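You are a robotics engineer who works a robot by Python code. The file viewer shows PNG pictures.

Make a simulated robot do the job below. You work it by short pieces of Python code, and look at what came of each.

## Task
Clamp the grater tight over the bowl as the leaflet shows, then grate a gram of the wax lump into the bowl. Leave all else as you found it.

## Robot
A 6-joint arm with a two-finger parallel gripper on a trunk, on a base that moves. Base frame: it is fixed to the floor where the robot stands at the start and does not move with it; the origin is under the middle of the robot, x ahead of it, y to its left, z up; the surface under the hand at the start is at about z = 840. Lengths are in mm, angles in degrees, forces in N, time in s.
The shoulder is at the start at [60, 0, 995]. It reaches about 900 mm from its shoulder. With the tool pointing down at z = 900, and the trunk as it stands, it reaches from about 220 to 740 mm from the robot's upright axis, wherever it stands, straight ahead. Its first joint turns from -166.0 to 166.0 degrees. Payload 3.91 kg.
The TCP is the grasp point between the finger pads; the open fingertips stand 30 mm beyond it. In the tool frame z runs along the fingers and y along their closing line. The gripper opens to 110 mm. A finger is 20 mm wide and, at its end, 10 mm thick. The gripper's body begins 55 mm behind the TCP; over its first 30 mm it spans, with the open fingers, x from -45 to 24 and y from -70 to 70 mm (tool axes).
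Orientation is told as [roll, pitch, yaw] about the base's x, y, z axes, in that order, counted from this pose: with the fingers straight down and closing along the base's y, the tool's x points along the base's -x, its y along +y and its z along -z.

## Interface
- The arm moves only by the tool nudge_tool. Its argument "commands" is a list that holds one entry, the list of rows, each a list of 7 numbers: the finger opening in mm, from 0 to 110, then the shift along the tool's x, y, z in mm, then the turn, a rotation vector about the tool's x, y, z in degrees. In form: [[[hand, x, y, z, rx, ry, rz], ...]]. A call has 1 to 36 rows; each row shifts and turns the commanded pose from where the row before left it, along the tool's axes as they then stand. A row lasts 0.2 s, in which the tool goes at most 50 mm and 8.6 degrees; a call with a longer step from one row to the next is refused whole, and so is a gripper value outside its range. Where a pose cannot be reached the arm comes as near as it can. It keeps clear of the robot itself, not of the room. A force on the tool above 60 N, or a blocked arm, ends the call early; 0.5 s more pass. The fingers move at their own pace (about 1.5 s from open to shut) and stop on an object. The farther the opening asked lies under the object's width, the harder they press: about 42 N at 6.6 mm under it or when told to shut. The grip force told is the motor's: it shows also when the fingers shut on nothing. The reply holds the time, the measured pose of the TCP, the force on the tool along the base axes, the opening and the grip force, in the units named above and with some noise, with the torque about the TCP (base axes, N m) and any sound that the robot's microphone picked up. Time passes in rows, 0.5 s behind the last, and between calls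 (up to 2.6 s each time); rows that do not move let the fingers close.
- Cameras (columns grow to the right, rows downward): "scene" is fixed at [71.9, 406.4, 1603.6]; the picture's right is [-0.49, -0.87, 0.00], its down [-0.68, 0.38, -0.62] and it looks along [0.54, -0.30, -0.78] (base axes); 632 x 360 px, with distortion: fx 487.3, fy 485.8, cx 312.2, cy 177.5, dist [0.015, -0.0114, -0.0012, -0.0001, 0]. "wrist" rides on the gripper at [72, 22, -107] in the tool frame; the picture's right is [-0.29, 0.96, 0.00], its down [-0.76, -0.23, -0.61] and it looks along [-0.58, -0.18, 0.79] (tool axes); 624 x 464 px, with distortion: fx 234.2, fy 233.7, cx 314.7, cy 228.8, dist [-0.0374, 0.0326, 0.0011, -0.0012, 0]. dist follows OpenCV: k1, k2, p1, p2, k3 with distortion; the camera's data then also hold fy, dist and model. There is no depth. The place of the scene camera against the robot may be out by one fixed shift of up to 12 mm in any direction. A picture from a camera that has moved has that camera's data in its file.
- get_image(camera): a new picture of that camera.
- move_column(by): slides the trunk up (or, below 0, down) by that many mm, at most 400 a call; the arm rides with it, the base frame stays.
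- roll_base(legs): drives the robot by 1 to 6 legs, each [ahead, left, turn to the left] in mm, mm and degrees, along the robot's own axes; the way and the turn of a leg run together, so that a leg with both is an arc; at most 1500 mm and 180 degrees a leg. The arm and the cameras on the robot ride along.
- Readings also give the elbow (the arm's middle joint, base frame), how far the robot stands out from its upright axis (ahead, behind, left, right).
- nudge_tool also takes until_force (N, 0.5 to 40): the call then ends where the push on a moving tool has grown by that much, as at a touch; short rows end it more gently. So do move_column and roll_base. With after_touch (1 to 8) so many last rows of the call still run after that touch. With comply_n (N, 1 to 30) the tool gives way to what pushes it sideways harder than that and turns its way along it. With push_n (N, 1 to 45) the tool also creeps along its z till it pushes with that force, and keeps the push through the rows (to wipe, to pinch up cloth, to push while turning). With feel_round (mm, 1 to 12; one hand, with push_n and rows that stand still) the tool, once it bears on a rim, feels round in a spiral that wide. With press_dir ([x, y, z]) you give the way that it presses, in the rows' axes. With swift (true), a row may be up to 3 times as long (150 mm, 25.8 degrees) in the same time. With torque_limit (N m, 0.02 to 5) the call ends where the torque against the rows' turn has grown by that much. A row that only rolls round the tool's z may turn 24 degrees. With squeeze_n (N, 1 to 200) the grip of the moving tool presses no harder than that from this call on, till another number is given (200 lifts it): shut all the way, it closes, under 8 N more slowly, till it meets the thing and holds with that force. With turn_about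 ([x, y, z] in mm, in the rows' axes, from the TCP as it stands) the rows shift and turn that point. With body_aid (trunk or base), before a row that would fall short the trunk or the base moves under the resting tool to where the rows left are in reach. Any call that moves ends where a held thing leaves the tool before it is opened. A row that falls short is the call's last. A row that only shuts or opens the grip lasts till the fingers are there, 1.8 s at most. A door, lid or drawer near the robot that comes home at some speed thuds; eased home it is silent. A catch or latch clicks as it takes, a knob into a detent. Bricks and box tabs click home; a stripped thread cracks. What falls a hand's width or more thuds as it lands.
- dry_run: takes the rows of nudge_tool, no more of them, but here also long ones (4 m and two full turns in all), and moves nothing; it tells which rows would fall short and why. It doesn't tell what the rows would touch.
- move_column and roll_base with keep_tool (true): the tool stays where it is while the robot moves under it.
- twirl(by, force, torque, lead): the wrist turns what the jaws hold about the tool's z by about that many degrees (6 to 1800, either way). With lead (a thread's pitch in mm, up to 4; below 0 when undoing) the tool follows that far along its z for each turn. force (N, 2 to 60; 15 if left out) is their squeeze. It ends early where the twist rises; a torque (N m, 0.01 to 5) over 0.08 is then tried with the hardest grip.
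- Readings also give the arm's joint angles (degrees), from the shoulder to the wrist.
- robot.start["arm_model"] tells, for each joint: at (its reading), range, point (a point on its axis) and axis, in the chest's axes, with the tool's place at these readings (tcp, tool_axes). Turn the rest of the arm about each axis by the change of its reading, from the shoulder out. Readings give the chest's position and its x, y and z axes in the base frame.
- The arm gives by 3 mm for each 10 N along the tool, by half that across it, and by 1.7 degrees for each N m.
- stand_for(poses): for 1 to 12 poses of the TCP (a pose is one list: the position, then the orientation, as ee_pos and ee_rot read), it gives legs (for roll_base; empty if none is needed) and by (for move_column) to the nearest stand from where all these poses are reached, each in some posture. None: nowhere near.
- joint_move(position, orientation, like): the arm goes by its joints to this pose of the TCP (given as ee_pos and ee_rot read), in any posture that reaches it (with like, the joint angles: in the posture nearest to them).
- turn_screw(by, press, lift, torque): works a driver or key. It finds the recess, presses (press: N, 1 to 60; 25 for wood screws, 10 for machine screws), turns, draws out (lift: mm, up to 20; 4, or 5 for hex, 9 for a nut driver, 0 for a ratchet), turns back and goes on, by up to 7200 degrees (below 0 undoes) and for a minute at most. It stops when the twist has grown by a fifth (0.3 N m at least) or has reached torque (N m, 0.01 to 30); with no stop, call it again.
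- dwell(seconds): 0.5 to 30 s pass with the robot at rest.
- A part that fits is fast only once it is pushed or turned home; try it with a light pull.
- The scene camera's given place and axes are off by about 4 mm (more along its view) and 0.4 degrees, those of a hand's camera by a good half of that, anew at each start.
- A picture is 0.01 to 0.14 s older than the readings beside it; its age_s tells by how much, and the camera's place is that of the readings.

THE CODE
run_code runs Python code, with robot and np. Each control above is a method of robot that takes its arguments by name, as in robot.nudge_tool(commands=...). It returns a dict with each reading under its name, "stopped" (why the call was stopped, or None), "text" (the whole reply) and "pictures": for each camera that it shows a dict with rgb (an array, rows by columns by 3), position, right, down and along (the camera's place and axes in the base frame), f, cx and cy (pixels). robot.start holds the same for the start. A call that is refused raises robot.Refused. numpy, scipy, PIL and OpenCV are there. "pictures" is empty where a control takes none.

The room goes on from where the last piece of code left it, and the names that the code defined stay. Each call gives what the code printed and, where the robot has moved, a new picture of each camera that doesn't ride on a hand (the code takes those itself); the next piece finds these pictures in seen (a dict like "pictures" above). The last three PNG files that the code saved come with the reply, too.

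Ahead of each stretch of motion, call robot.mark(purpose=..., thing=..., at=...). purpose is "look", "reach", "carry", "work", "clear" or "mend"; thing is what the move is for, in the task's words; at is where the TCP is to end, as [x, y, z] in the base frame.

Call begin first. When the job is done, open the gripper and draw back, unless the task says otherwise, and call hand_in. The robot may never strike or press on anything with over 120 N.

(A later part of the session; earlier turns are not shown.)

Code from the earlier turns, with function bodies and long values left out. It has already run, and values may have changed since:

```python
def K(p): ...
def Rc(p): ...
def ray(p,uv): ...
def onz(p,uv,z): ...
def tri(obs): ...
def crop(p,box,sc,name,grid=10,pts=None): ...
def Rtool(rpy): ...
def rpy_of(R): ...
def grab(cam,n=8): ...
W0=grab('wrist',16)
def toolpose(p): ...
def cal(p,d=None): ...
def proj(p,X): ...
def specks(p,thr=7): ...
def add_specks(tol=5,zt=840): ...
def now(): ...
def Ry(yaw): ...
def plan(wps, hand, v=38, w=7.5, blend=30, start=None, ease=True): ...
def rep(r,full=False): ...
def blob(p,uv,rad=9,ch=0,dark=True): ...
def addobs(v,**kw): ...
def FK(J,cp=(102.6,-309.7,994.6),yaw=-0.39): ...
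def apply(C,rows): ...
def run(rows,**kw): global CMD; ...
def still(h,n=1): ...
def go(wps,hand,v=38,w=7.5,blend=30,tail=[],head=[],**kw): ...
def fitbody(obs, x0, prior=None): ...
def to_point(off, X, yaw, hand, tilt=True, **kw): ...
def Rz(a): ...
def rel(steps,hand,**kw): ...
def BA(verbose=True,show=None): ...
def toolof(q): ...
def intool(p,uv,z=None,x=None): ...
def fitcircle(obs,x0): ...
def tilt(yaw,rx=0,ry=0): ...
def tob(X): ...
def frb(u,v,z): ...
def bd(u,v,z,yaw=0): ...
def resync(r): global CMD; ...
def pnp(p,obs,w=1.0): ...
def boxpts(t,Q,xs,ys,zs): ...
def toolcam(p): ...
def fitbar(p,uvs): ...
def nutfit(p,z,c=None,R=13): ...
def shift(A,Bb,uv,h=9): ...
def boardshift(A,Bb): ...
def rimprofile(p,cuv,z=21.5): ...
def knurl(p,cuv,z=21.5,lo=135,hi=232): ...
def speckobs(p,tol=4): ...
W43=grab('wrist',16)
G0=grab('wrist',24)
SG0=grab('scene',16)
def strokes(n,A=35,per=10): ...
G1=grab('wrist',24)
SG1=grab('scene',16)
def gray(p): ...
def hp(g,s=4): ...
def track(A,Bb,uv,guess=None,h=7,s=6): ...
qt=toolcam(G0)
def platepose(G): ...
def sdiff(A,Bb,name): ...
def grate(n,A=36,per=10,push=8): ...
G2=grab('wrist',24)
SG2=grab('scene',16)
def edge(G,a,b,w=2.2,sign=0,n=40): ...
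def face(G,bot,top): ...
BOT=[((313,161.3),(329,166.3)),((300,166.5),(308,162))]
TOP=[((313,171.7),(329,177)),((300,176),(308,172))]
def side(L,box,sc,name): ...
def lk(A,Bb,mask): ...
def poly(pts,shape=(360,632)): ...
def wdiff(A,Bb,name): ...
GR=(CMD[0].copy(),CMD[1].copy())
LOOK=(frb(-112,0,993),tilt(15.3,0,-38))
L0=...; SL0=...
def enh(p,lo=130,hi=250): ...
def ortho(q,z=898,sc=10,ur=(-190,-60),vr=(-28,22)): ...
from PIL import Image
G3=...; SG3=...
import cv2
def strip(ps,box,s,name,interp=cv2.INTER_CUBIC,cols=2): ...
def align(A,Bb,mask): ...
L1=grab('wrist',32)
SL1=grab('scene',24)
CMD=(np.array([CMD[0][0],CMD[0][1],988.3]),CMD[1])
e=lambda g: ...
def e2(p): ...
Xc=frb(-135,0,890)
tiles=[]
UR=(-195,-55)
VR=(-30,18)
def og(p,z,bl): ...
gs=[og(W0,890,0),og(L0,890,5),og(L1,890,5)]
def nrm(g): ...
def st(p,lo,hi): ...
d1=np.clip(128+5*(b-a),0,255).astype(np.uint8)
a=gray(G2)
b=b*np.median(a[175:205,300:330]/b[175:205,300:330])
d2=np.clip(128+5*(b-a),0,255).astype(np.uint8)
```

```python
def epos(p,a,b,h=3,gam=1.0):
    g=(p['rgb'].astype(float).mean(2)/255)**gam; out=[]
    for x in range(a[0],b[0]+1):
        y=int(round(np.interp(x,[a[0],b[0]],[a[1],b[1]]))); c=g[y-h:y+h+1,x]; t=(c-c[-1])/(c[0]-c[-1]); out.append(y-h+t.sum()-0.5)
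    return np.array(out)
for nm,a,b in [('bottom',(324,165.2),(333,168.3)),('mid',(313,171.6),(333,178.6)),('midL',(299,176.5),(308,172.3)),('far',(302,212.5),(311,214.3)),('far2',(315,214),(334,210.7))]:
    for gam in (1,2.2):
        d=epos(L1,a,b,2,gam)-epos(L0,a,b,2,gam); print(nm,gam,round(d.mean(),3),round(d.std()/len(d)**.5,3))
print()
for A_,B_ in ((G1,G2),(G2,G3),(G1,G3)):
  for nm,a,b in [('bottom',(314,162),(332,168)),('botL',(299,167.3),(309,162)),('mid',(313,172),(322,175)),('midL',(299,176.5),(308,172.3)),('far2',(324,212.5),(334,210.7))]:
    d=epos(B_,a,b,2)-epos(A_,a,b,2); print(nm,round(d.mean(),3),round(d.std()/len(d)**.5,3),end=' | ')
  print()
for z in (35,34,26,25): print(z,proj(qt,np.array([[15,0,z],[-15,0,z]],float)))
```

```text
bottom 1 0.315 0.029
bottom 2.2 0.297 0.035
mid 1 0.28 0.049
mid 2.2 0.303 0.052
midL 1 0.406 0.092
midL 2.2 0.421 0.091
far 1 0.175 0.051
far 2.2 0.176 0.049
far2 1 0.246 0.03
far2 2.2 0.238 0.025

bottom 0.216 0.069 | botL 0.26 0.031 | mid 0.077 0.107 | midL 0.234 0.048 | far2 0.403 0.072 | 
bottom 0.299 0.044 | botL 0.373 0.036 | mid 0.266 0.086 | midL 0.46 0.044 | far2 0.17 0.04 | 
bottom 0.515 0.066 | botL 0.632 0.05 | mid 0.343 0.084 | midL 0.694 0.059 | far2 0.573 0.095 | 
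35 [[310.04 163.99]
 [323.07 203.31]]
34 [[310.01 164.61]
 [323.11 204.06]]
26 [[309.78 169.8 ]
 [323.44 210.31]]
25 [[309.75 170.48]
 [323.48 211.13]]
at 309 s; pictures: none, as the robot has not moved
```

```python
def sd(A_,B_):
    a=gray(A_); b=gray(B_); b=b*np.median(a[150:200,400:460]/b[150:200,400:460]); return {'rgb':np.dstack([np.clip(128+3*(b-a),0,255).astype(np.uint8)]*3)}
strip([sd(SG0,SG1),sd(SG1,SG2),sd(SG2,SG3),sd(SG0,SG3)],(380,145,436,190),12,'a.png',cv2.INTER_NEAREST)
strip([st(p,40,230) for p in (SG0,SG1,SG2,SG3)],(384,162,412,184),24,'b.png',cv2.INTER_NEAREST)
strip([st(p,60,255) for p in (L0,L1)],(148,0,218,130),9,'c.png')
```

```text
at 309 s; pictures: a.png, b.png, c.png
```

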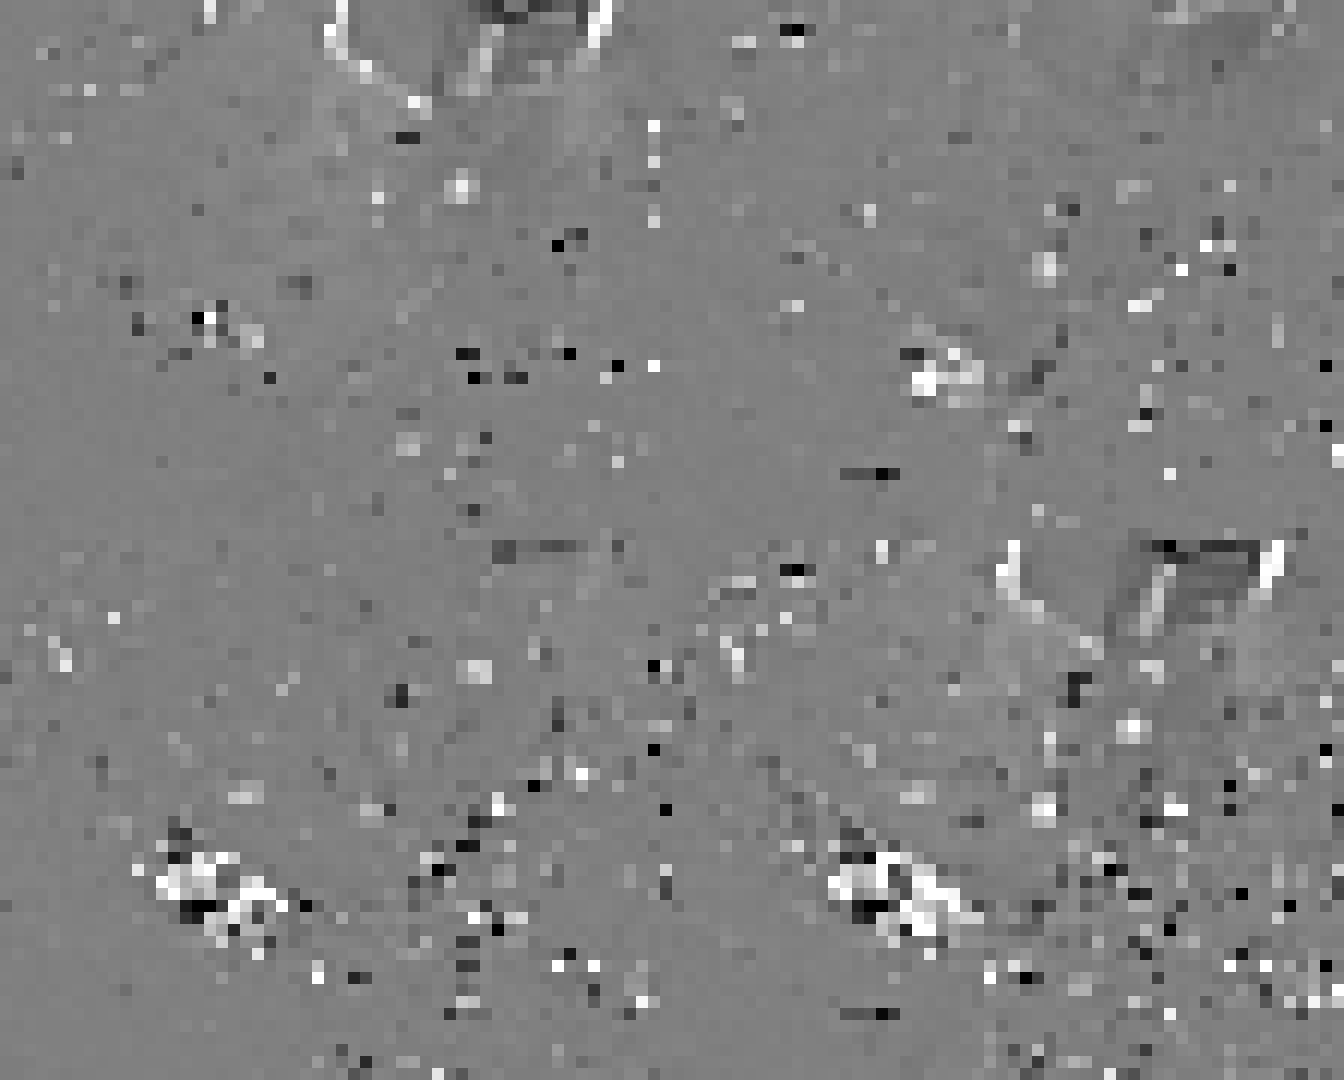

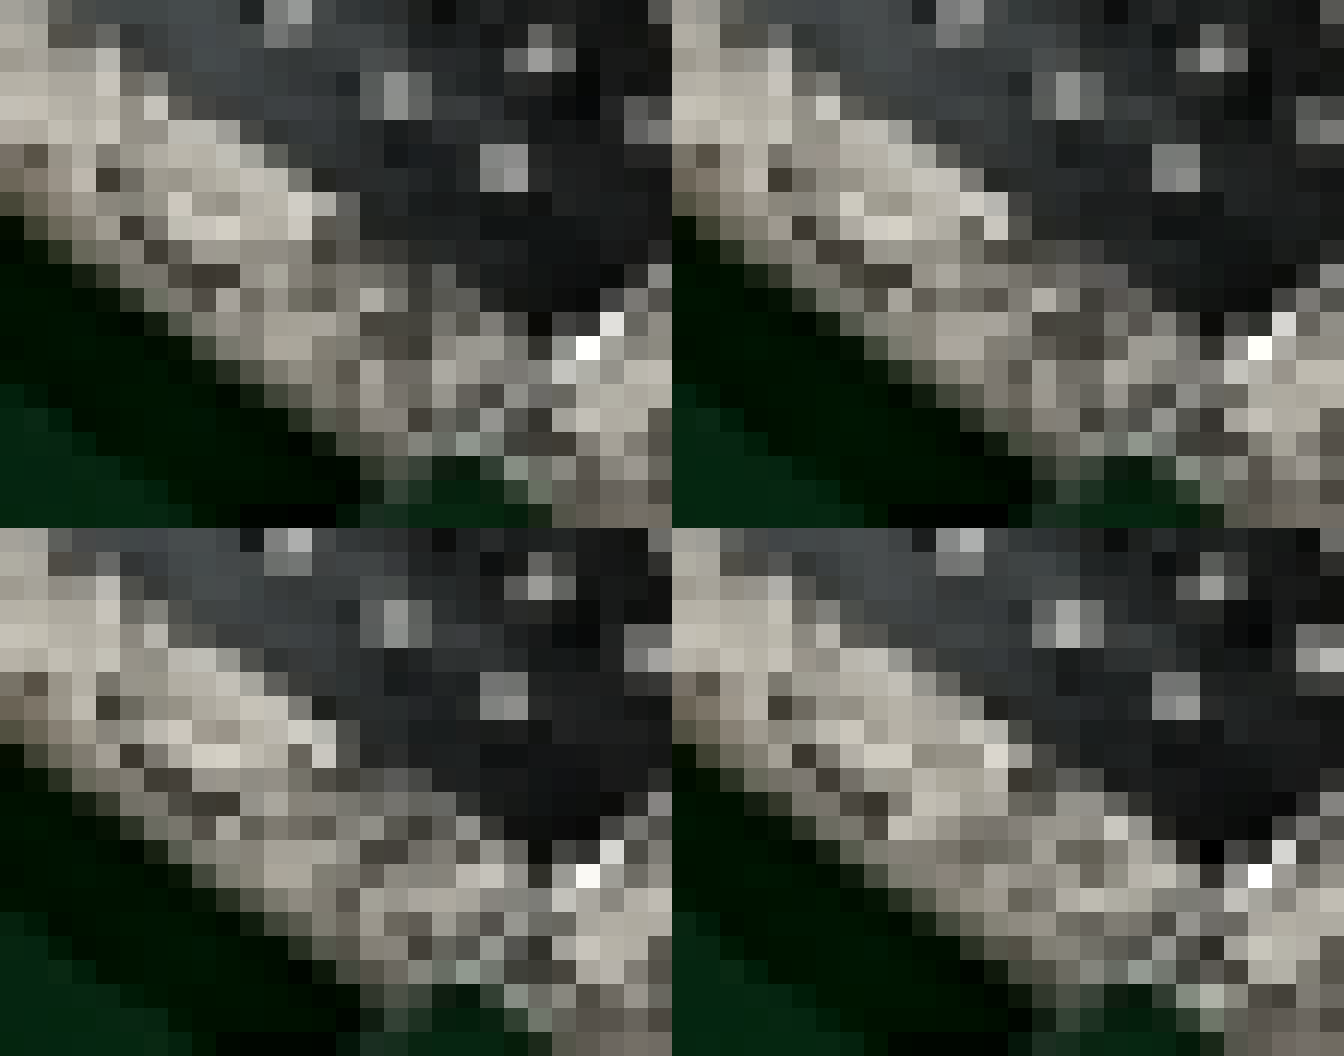

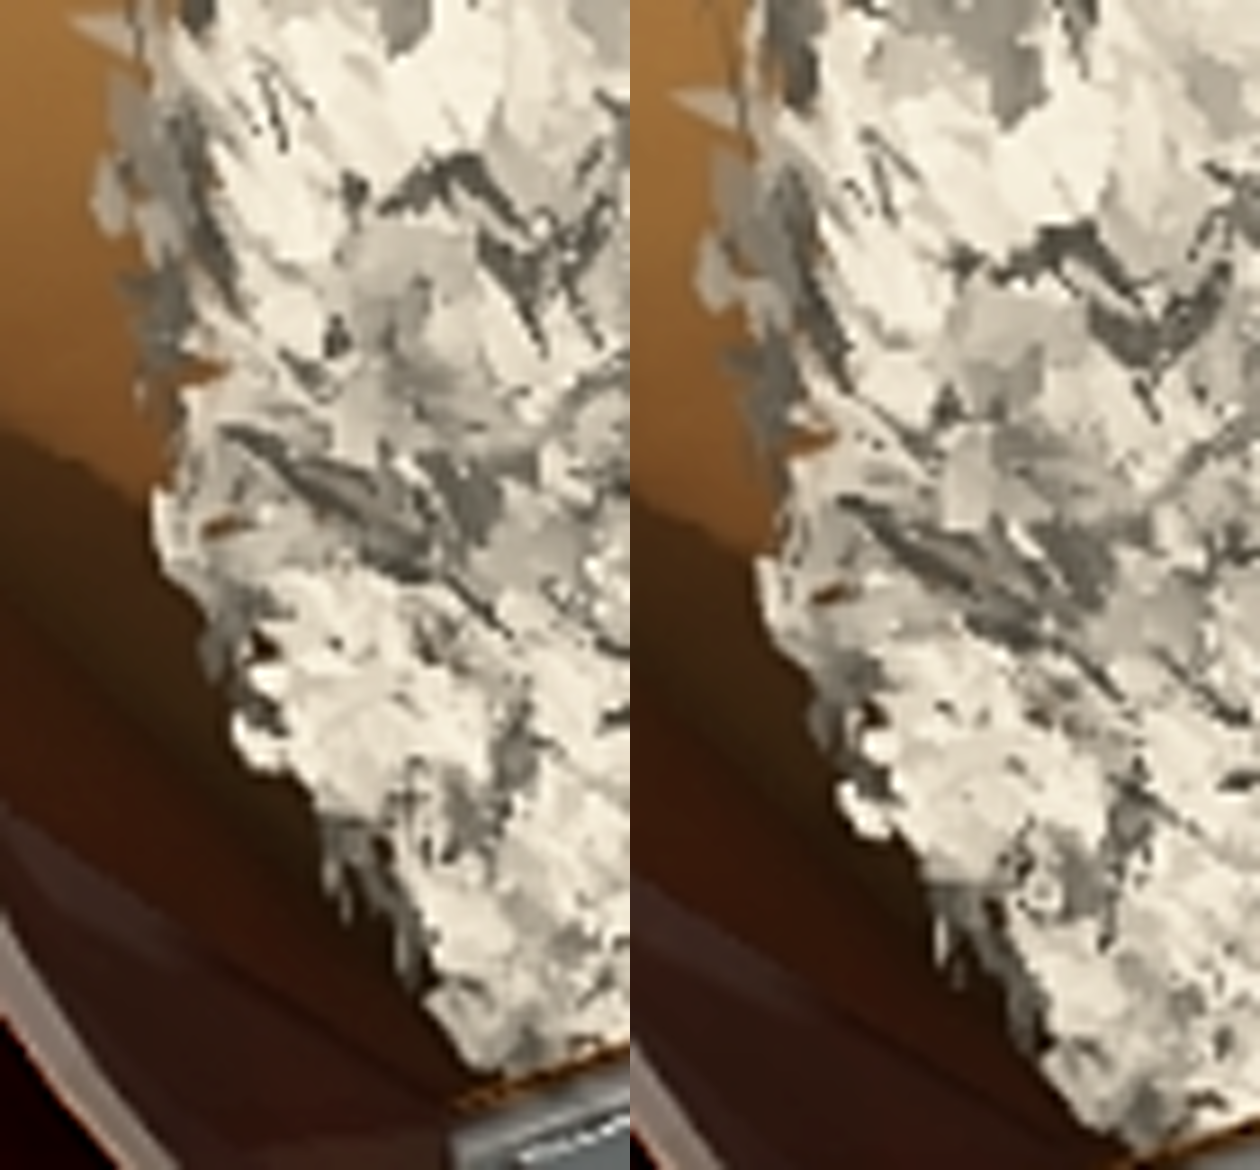

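```python
c=GR[0]+ (frb(3,0,0)-frb(0,0,0))
robot.mark(purpose='work',thing='wax lump on the grater',at=[float(c[0]),float(c[1]),979])
r=go([(c+np.array([0,0,13.]),GR[1])],10)
r=rel([(0,0,-16)],10,v=3,until_force=4); resync(r)
if r['stopped']:
    r=grate(24,A=34,push=12)
    G4=grab('wrist',24); SG4=grab('scene',24)
    print(face(G4,BOT,TOP))
    print(boardshift(SG0,SG4))
    sdiff(SG3,SG4,'d.png')
    strip([G3,G4],(170,20,420,260),3,'b.png')
    strip([SG0,SG4],(355,110,475,225),6,'c.png')
```

```text
t 311.6 pose [492.15 -61.86 988.47] [-0.06  0.05 15.03] F [-0.2, 0.1, -0.5] M [-0.02, 0.02, 0.01] open 29.9 grip 42.5 stop None J [-37.4, 22.2, 0.0, 88.5, 0.0, 69.3, 21.9] {"joints allow a turn about the tool's z of": [150.0, -190.0]}
   minus cmd [-1.22 -1.54 -1.53] [ 0.09  0.23 -0.22]
t 313.3 pose [493.91 -60.81 979.42] [-0.21  0.05 15.14] F [0.3, 0.1, -1.2] M [-0.03, 0.01, 0.05] open 29.9 grip 42.5 stop stopped in row 6: the force on the tool changed by as much as was asked; the commanded pose now lies on the row's line, as far along as the tool got J [-37.5, 23.0, 0.0, 89.5, 0.0, 67.6, 22.0] {"joints allow a turn about the tool's z of": [150.0, -190.0], 'stopped in row 6': "the force on the tool changed by as much as was asked; the commanded pose now lies on the row's line, as far along as the tool got"}
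   minus cmd [ 0.53 -0.49  5.42] [-0.07  0.19 -0.11]
t 320.4 pose [483.72 -28.71 979.41] [-0.32 -0.31 15.3 ] F [0.7, -3.9, 9.6] M [-0.09, 0.02, -0.05] open 29.9 grip 42.3 stop None J [-41.8, 24.9, 0.0, 87.0, -0.4, 68.0, 26.4] {"joints allow a turn about the tool's z of": [140.0, -190.0]}
   minus cmd [-0.71 -1.19 -0.23] [-0.07 -0.18  0.05]
t 327.8 pose [501.27 -91.48 980.13] [ 0.14 -0.3  15.23] F [-2.1, 3.9, 12.1] M [0.17, 0.06, -0.05] open 30.2 grip 42.1 stop None J [-33.2, 21.4, 0.0, 91.9, 0.2, 66.4, 17.5] {"joints allow a turn about the tool's z of": [150.0, -190.0]}
   minus cmd [-1.04  1.64  0.25] [ 0.36 -0.05 -0.02]
t 335.2 pose [483.06 -29.55 980.3 ] [-0.31 -0.45 15.19] F [2.5, -2.9, 9.9] M [-0.08, -0.04, -0.03] open 30.1 grip 41.7 stop None J [-41.8, 24.8, 0.0, 87.0, -0.4, 68.0, 26.4] {"joints allow a turn about the tool's z of": [140.0, -190.0]}
   minus cmd [-1.37 -2.03  0.66] [-0.02 -0.32 -0.06]
t 342.6 pose [500.4  -91.8  979.44] [ 0.29 -0.36 15.29] F [-2.6, 4.2, 12.3] M [0.19, 0.03, 0.03] open 30.0 grip 42.4 stop None J [-33.2, 21.4, 0.0, 91.9, 0.3, 66.4, 17.4] {"joints allow a turn about the tool's z of": [150.0, -190.0]}
   minus cmd [-1.91  1.33 -0.44] [ 0.53 -0.07  0.04]
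t 350.0 pose [484.34 -29.43 979.32] [-0.4  -0.3  15.17] F [1.3, -3.5, 12.6] M [-0.08, -0.01, 0.0] open 30.1 grip 41.8 stop None J [-41.8, 24.9, 0.0, 87.0, -0.4, 68.0, 26.4] {"joints allow a turn about the tool's z of": [140.0, -190.0]}
   minus cmd [-0.09 -1.91 -0.32] [-0.16 -0.2  -0.08]
t 357.4 pose [499.91 -92.38 978.86] [ 0.34 -0.32 15.24] F [-2.5, 4.0, 12.9] M [0.22, 0.1, 0.03] open 30.1 grip 41.9 stop None J [-33.1, 21.4, 0.0, 91.9, 0.3, 66.4, 17.3] {"joints allow a turn about the tool's z of": [150.0, -190.0]}
   minus cmd [-2.41  0.74 -1.01] [ 0.57 -0.02 -0.  ]
t 364.5 pose [491.99 -62.94 978.48] [-0.31 -0.13 15.1 ] F [1.2, -2.8, 9.8] M [-0.06, 0.0, 0.01] open 30.1 grip 41.5 stop None J [-37.5, 23.0, 0.0, 89.7, -0.4, 67.3, 22.1] {"joints allow a turn about the tool's z of": [150.0, -190.0]}
   minus cmd [-1.38 -2.62 -1.28] [-0.11 -0.01 -0.15]
[(np.float64(164.37), np.float64(174.86), np.float64(10.49)), (np.float64(164.85), np.float64(174.84), np.float64(9.99))]
[array([-0.03, -0.07], dtype=float32), array([-0.07, -0.02], dtype=float32), array([ 2.03, -0.34], dtype=float32), array([ 0.06, -0.04], dtype=float32)]
None
at 364 s; pictures: scene, d.png, b.png, c.png
```

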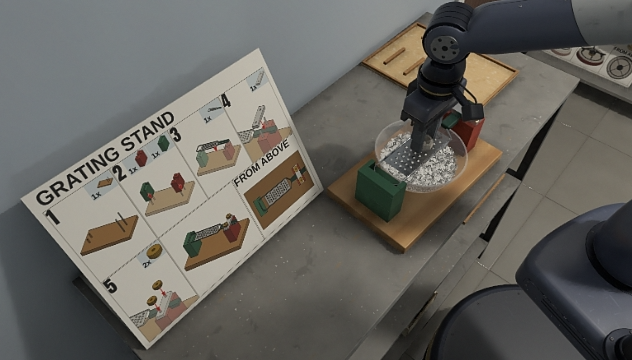

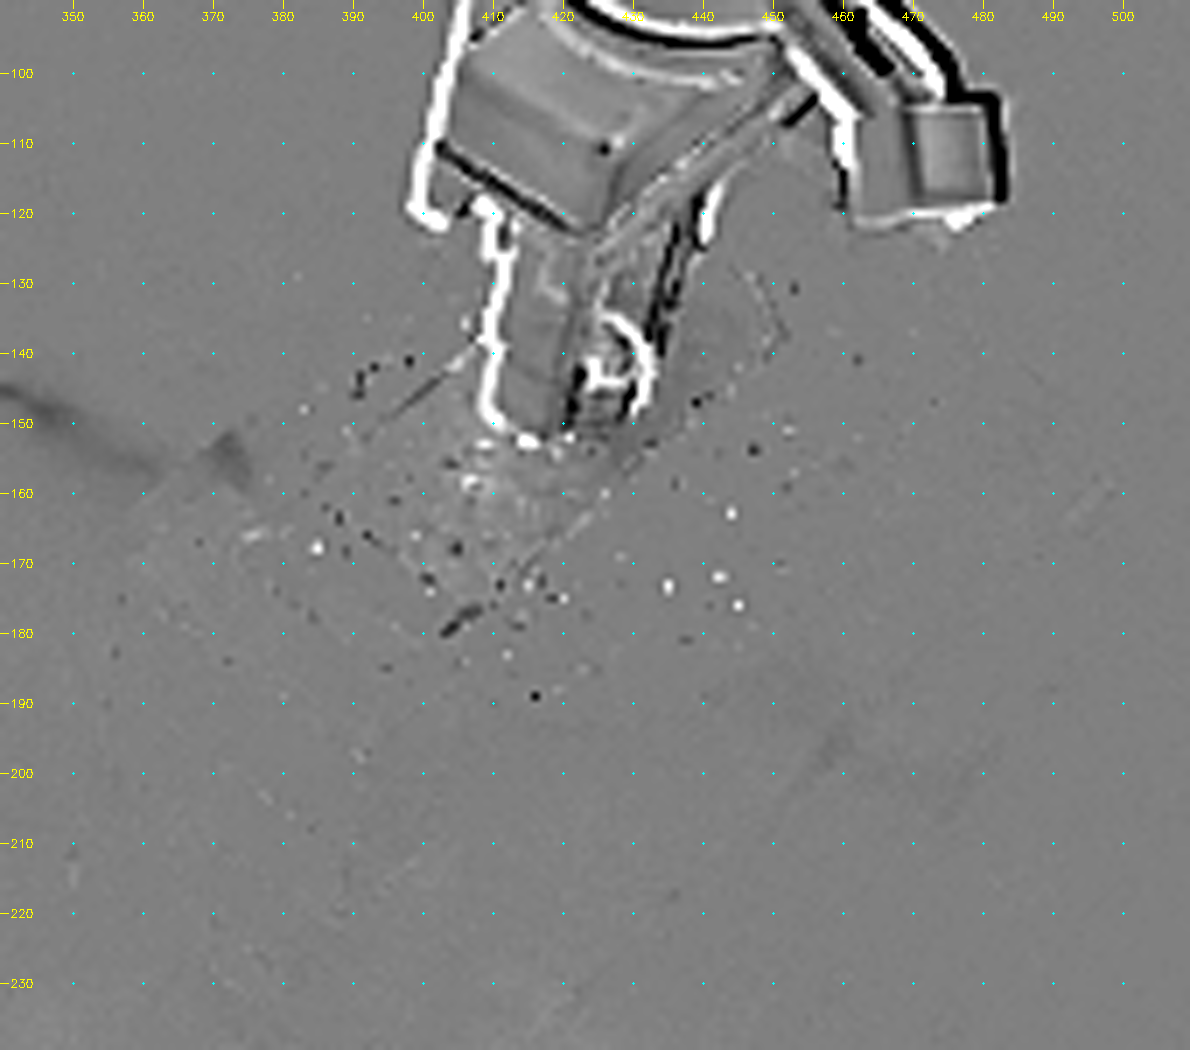

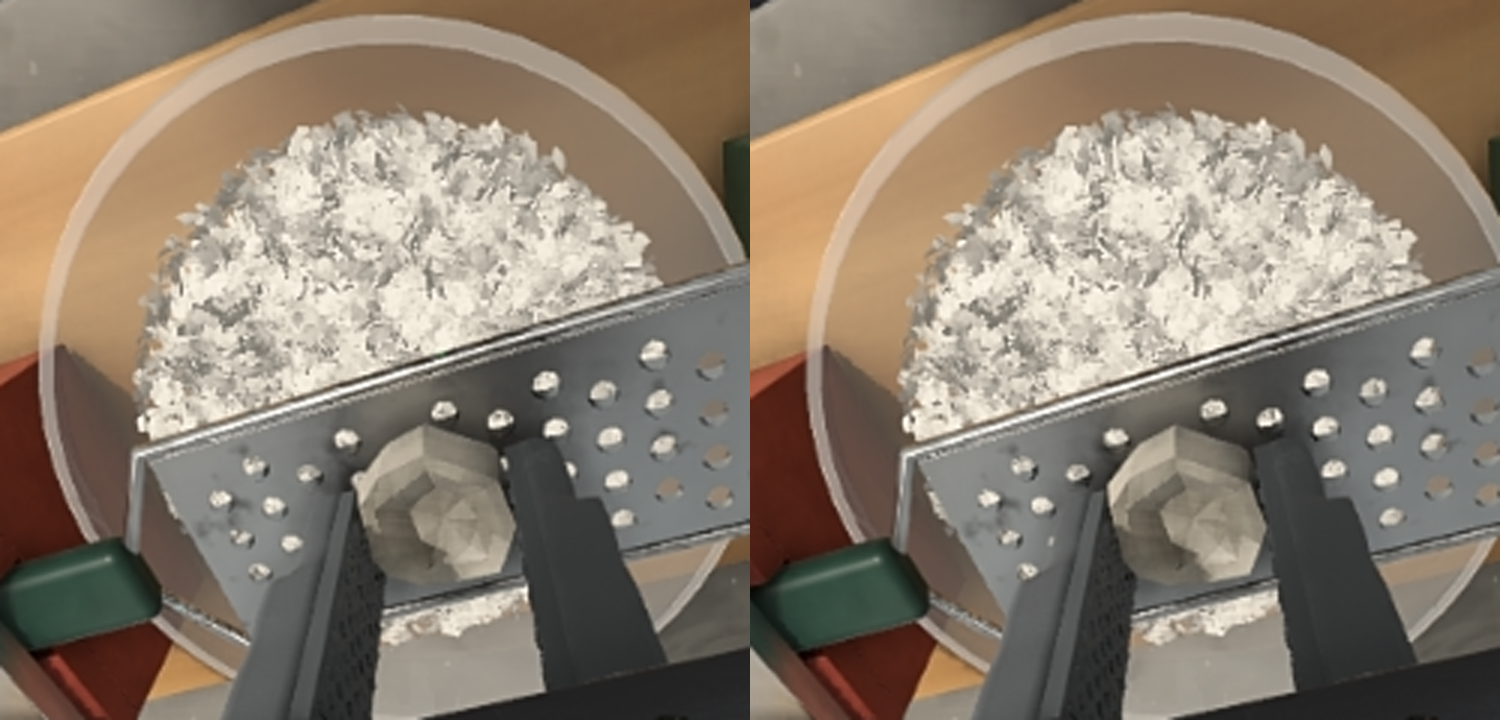

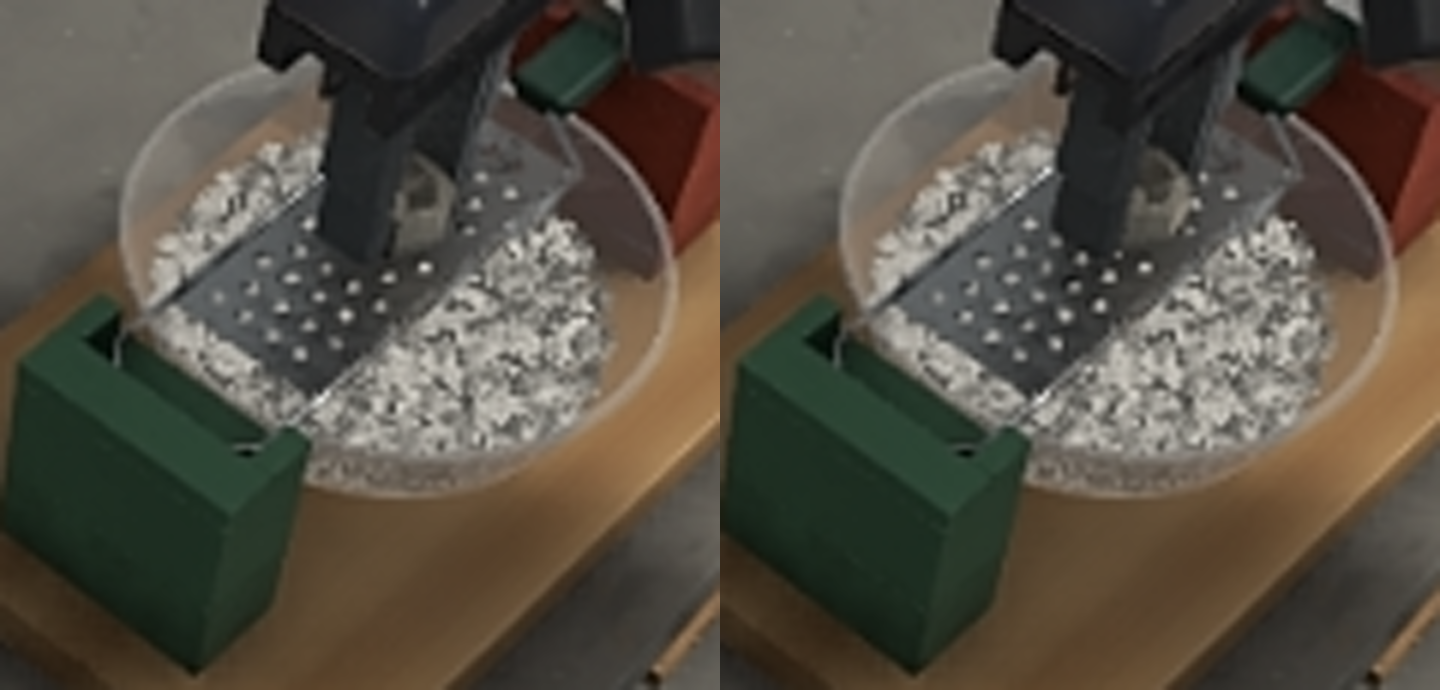

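```python
LK=(np.array([LOOK[0][0],LOOK[0][1],993.]),LOOK[1])
robot.mark(purpose='look',thing='grated wax in the bowl',at=[499,-71,989])
r=go([(CMD[0]+np.array([0,0,14.]),CMD[1]),LK],10)
L2=grab('wrist',32); SL2=grab('scene',24)
CMD=(np.array([CMD[0][0],CMD[0][1],toolpose(L2)[0][2]]),CMD[1])
print(L1['position'],L2['position'])
def odiff(Pa,Pb,name):
    o0=ortho(cal(Pa),892,sc=10,ur=(-195,-55),vr=(-28,18)); o1=ortho(cal(Pb),892,sc=10,ur=(-195,-55),vr=(-28,18))
    g0=o0.mean(2).astype(np.float32); g1=o1.mean(2).astype(np.float32)
    m=np.zeros(g0.shape,np.uint8); m[20:200,20:850]=1; m[20:370,20:250]=1; m[130:230,850:1300]=1
    H=np.eye(2,3,dtype=np.float32)
    for g in (31,15,9): cc,H=cv2.findTransformECC(g1,g0,H,cv2.MOTION_AFFINE,(3,200,1e-7),m,g)
    g0w=cv2.warpAffine(g0,H,g0.shape[::-1],flags=cv2.INTER_CUBIC+cv2.WARP_INVERSE_MAP)
    d=cv2.GaussianBlur(g1-g0w,(0,0),6)
    Image.fromarray(np.vstack([e(g0w),e(g1),np.clip(128+4*d,0,255).astype(np.uint8)])).save(name); print(cc)
odiff(L1,L2,'a.png')
strip([L1,L2],(150,0,430,130),5,'b.png',cols=1)
sdiff(SL1,SL2,'d.png')
```

```text
t 366.5 pose [498.52 -72.47 988.01] [  0.12 -37.79  15.22] F [-0.2, -0.1, 0.0] M [-0.02, -0.04, -0.02] open 29.9 grip 42.3 stop None J [-44.1, 9.5, 0.0, 113.4, -38.1, 28.0, 58.0] {"joints allow a turn about the tool's z of": [110.0, -230.0]}
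   minus cmd [-0.44 -1.51 -4.99] [ 0.04  0.22 -0.  ]
[ 374.7  -83.2 1028.1] [ 375.1  -83.7 1028.2]
0.949174938170458
at 366 s; pictures: scene, a.png, b.png, d.png
```

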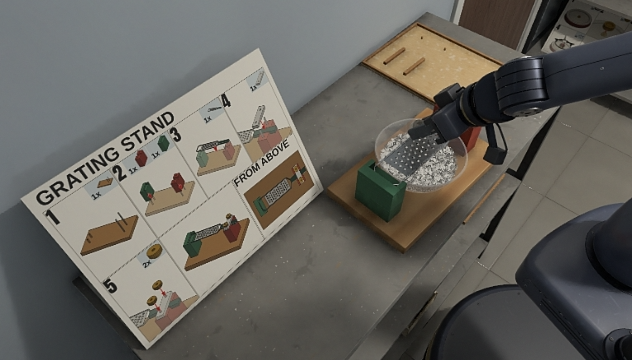

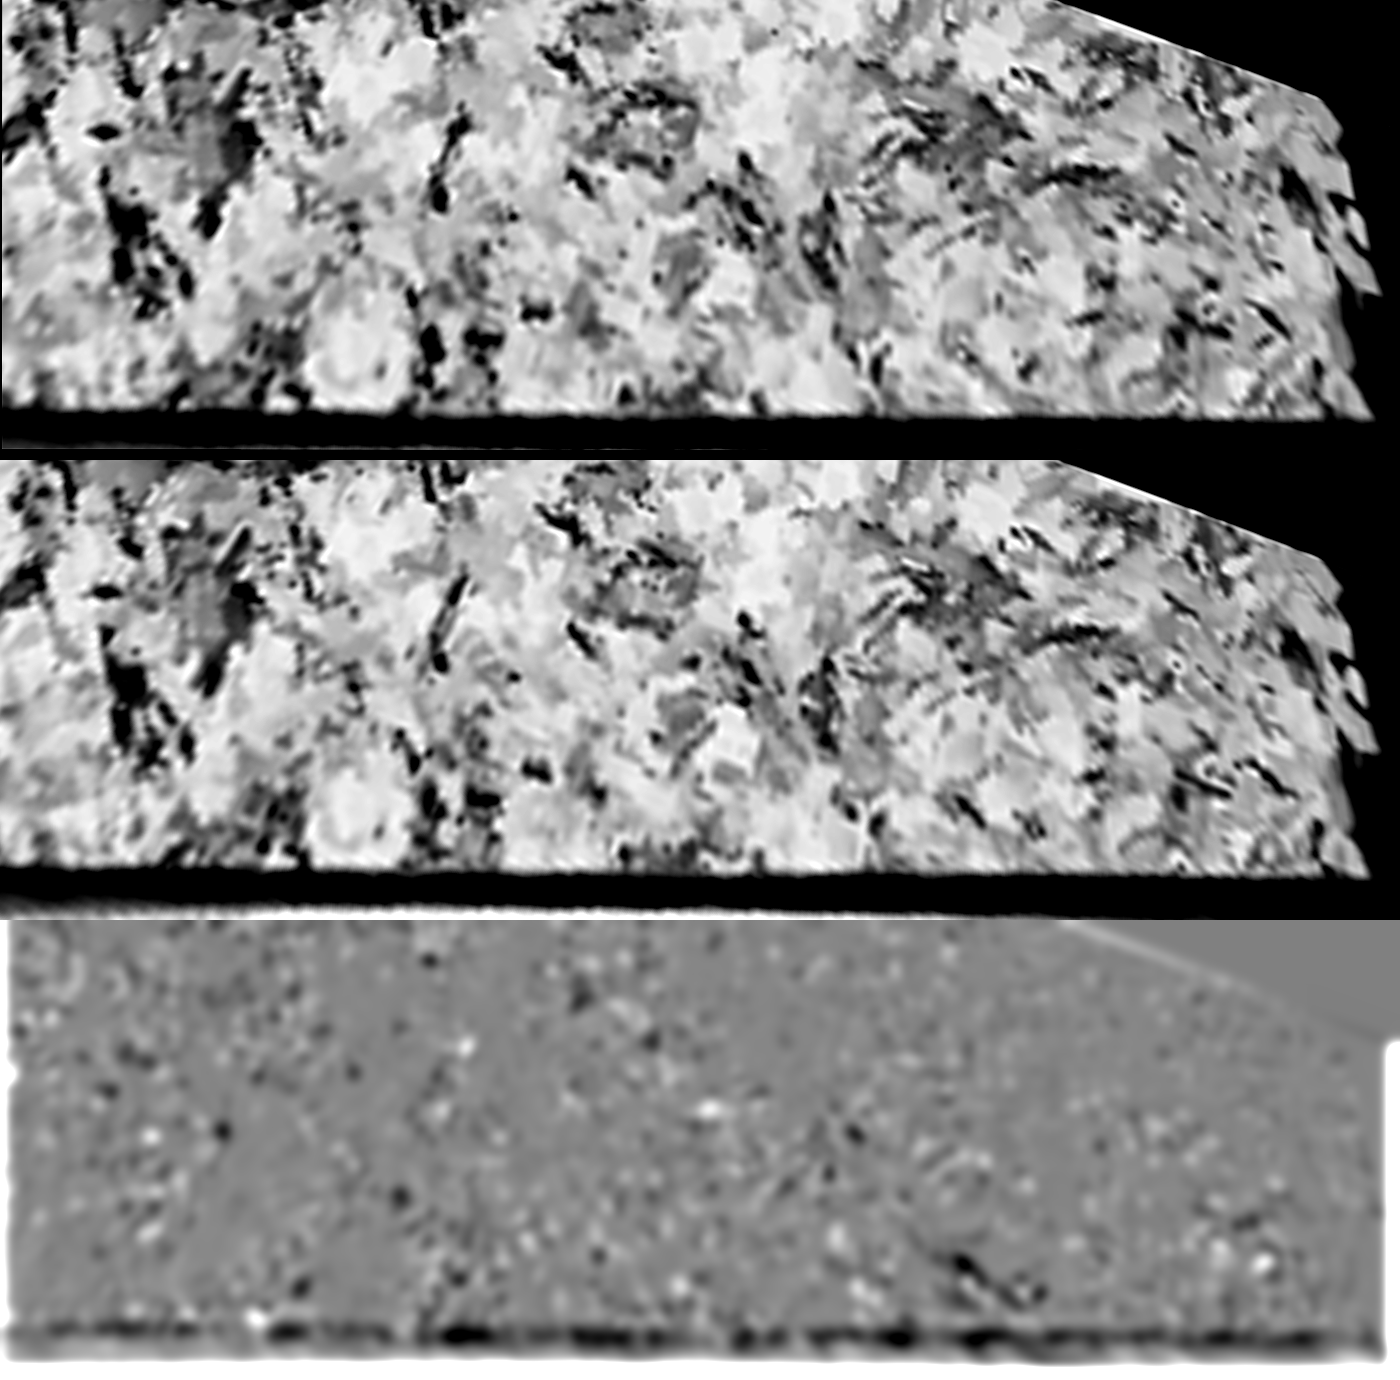

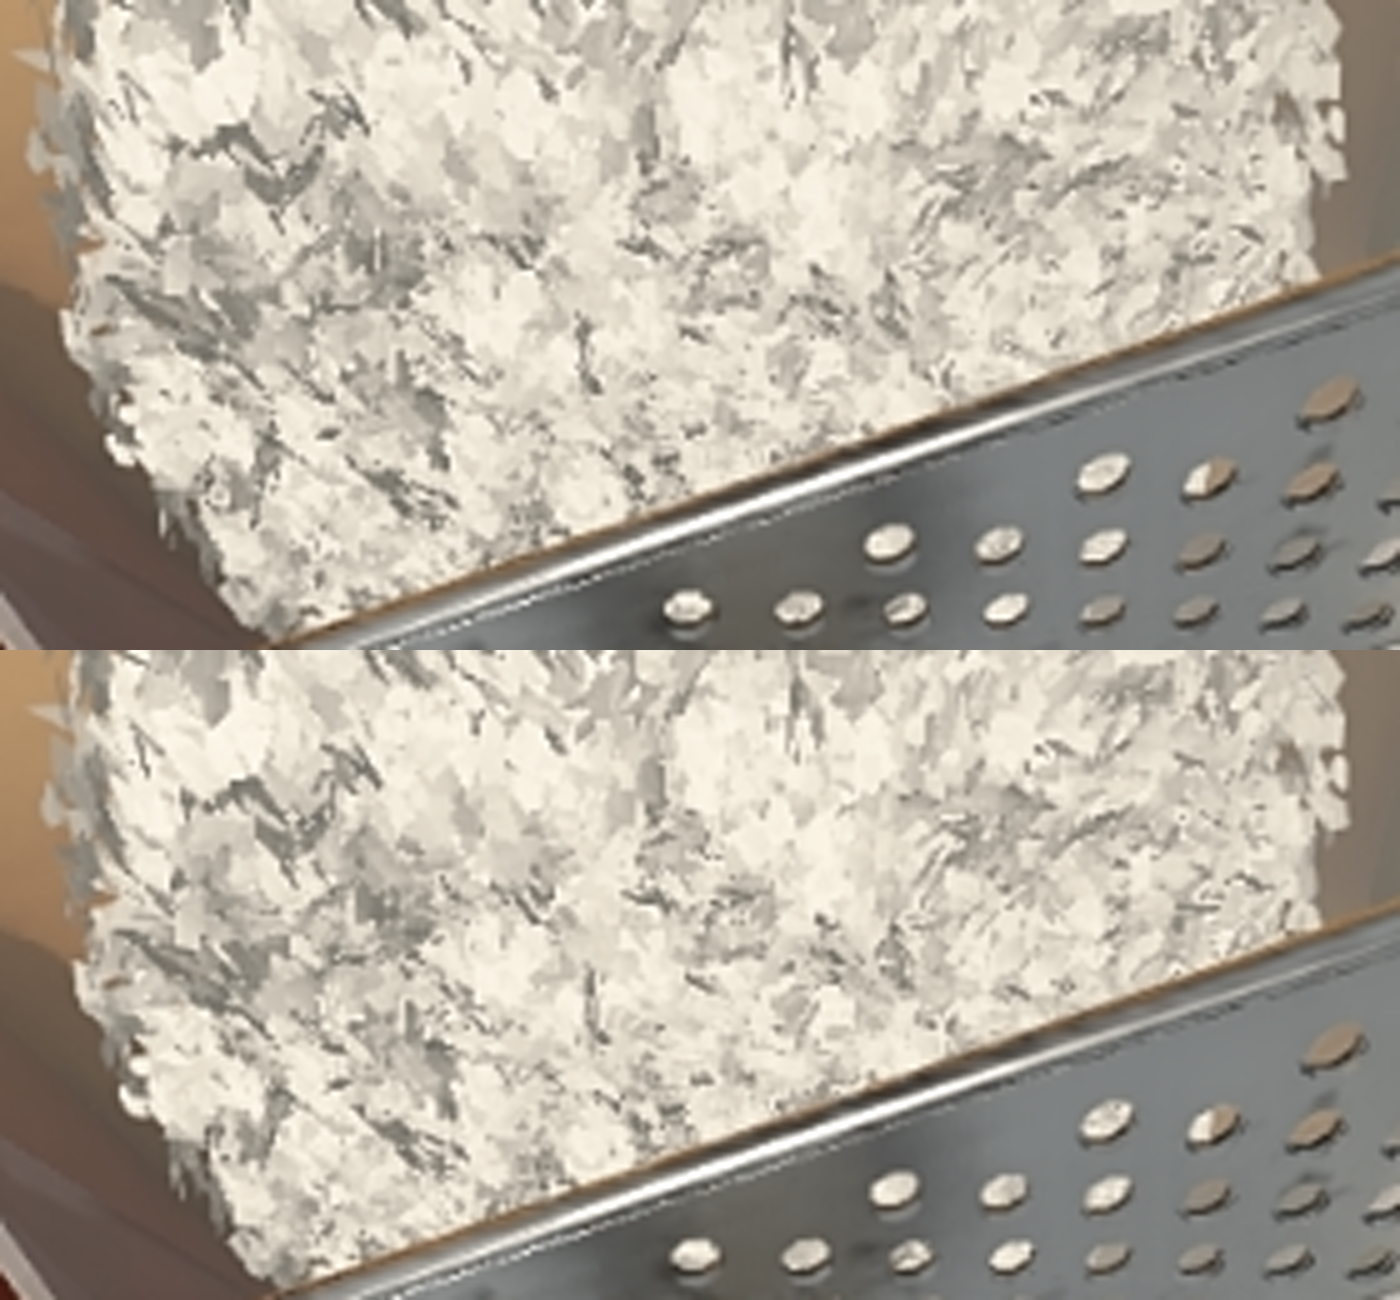

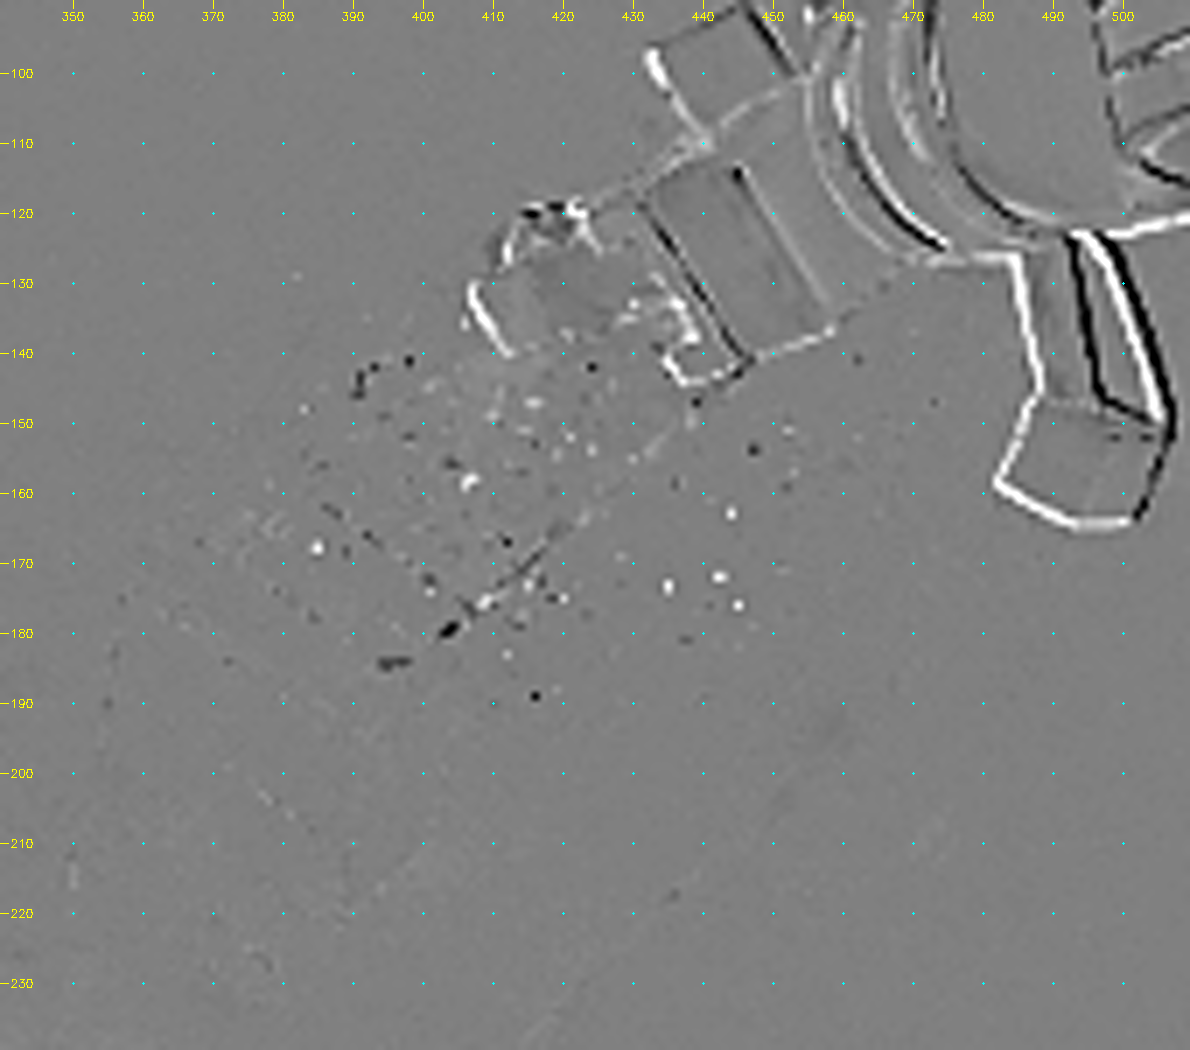

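```python
strip([L0,L1,L2],(30,140,240,250),4,'a.png',cols=1)
strip([L0,L1,L2],(190,20,500,190),3,'b.png',cols=1)
a=gray(SL0); b=gray(SL2); b*=np.median(a/np.maximum(b,1)); d=np.clip(128+6*(b-a),0,255).astype(np.uint8)
Image.fromarray(d).resize((1264,720),Image.NEAREST).save('d.png')
for nm,a,b in [('bottom',(326,166.2),(333,168.6)),('mid',(313,171.9),(333,178.9)),('midL',(299,176.8),(308,172.6)),('far',(302,212.5),(311,214.3)),('far2',(315,214),(334,210.7))]:
    d=epos(L2,a,b,2)-epos(L1,a,b,2); print(nm,round(d.mean(),3),round(d.std()/len(d)**.5,3))
```

```text
bottom 0.612 0.046
mid 0.508 0.051
midL 0.627 0.075
far 0.355 0.044
far2 0.532 0.048
at 366 s; pictures: a.png, b.png, d.png
```

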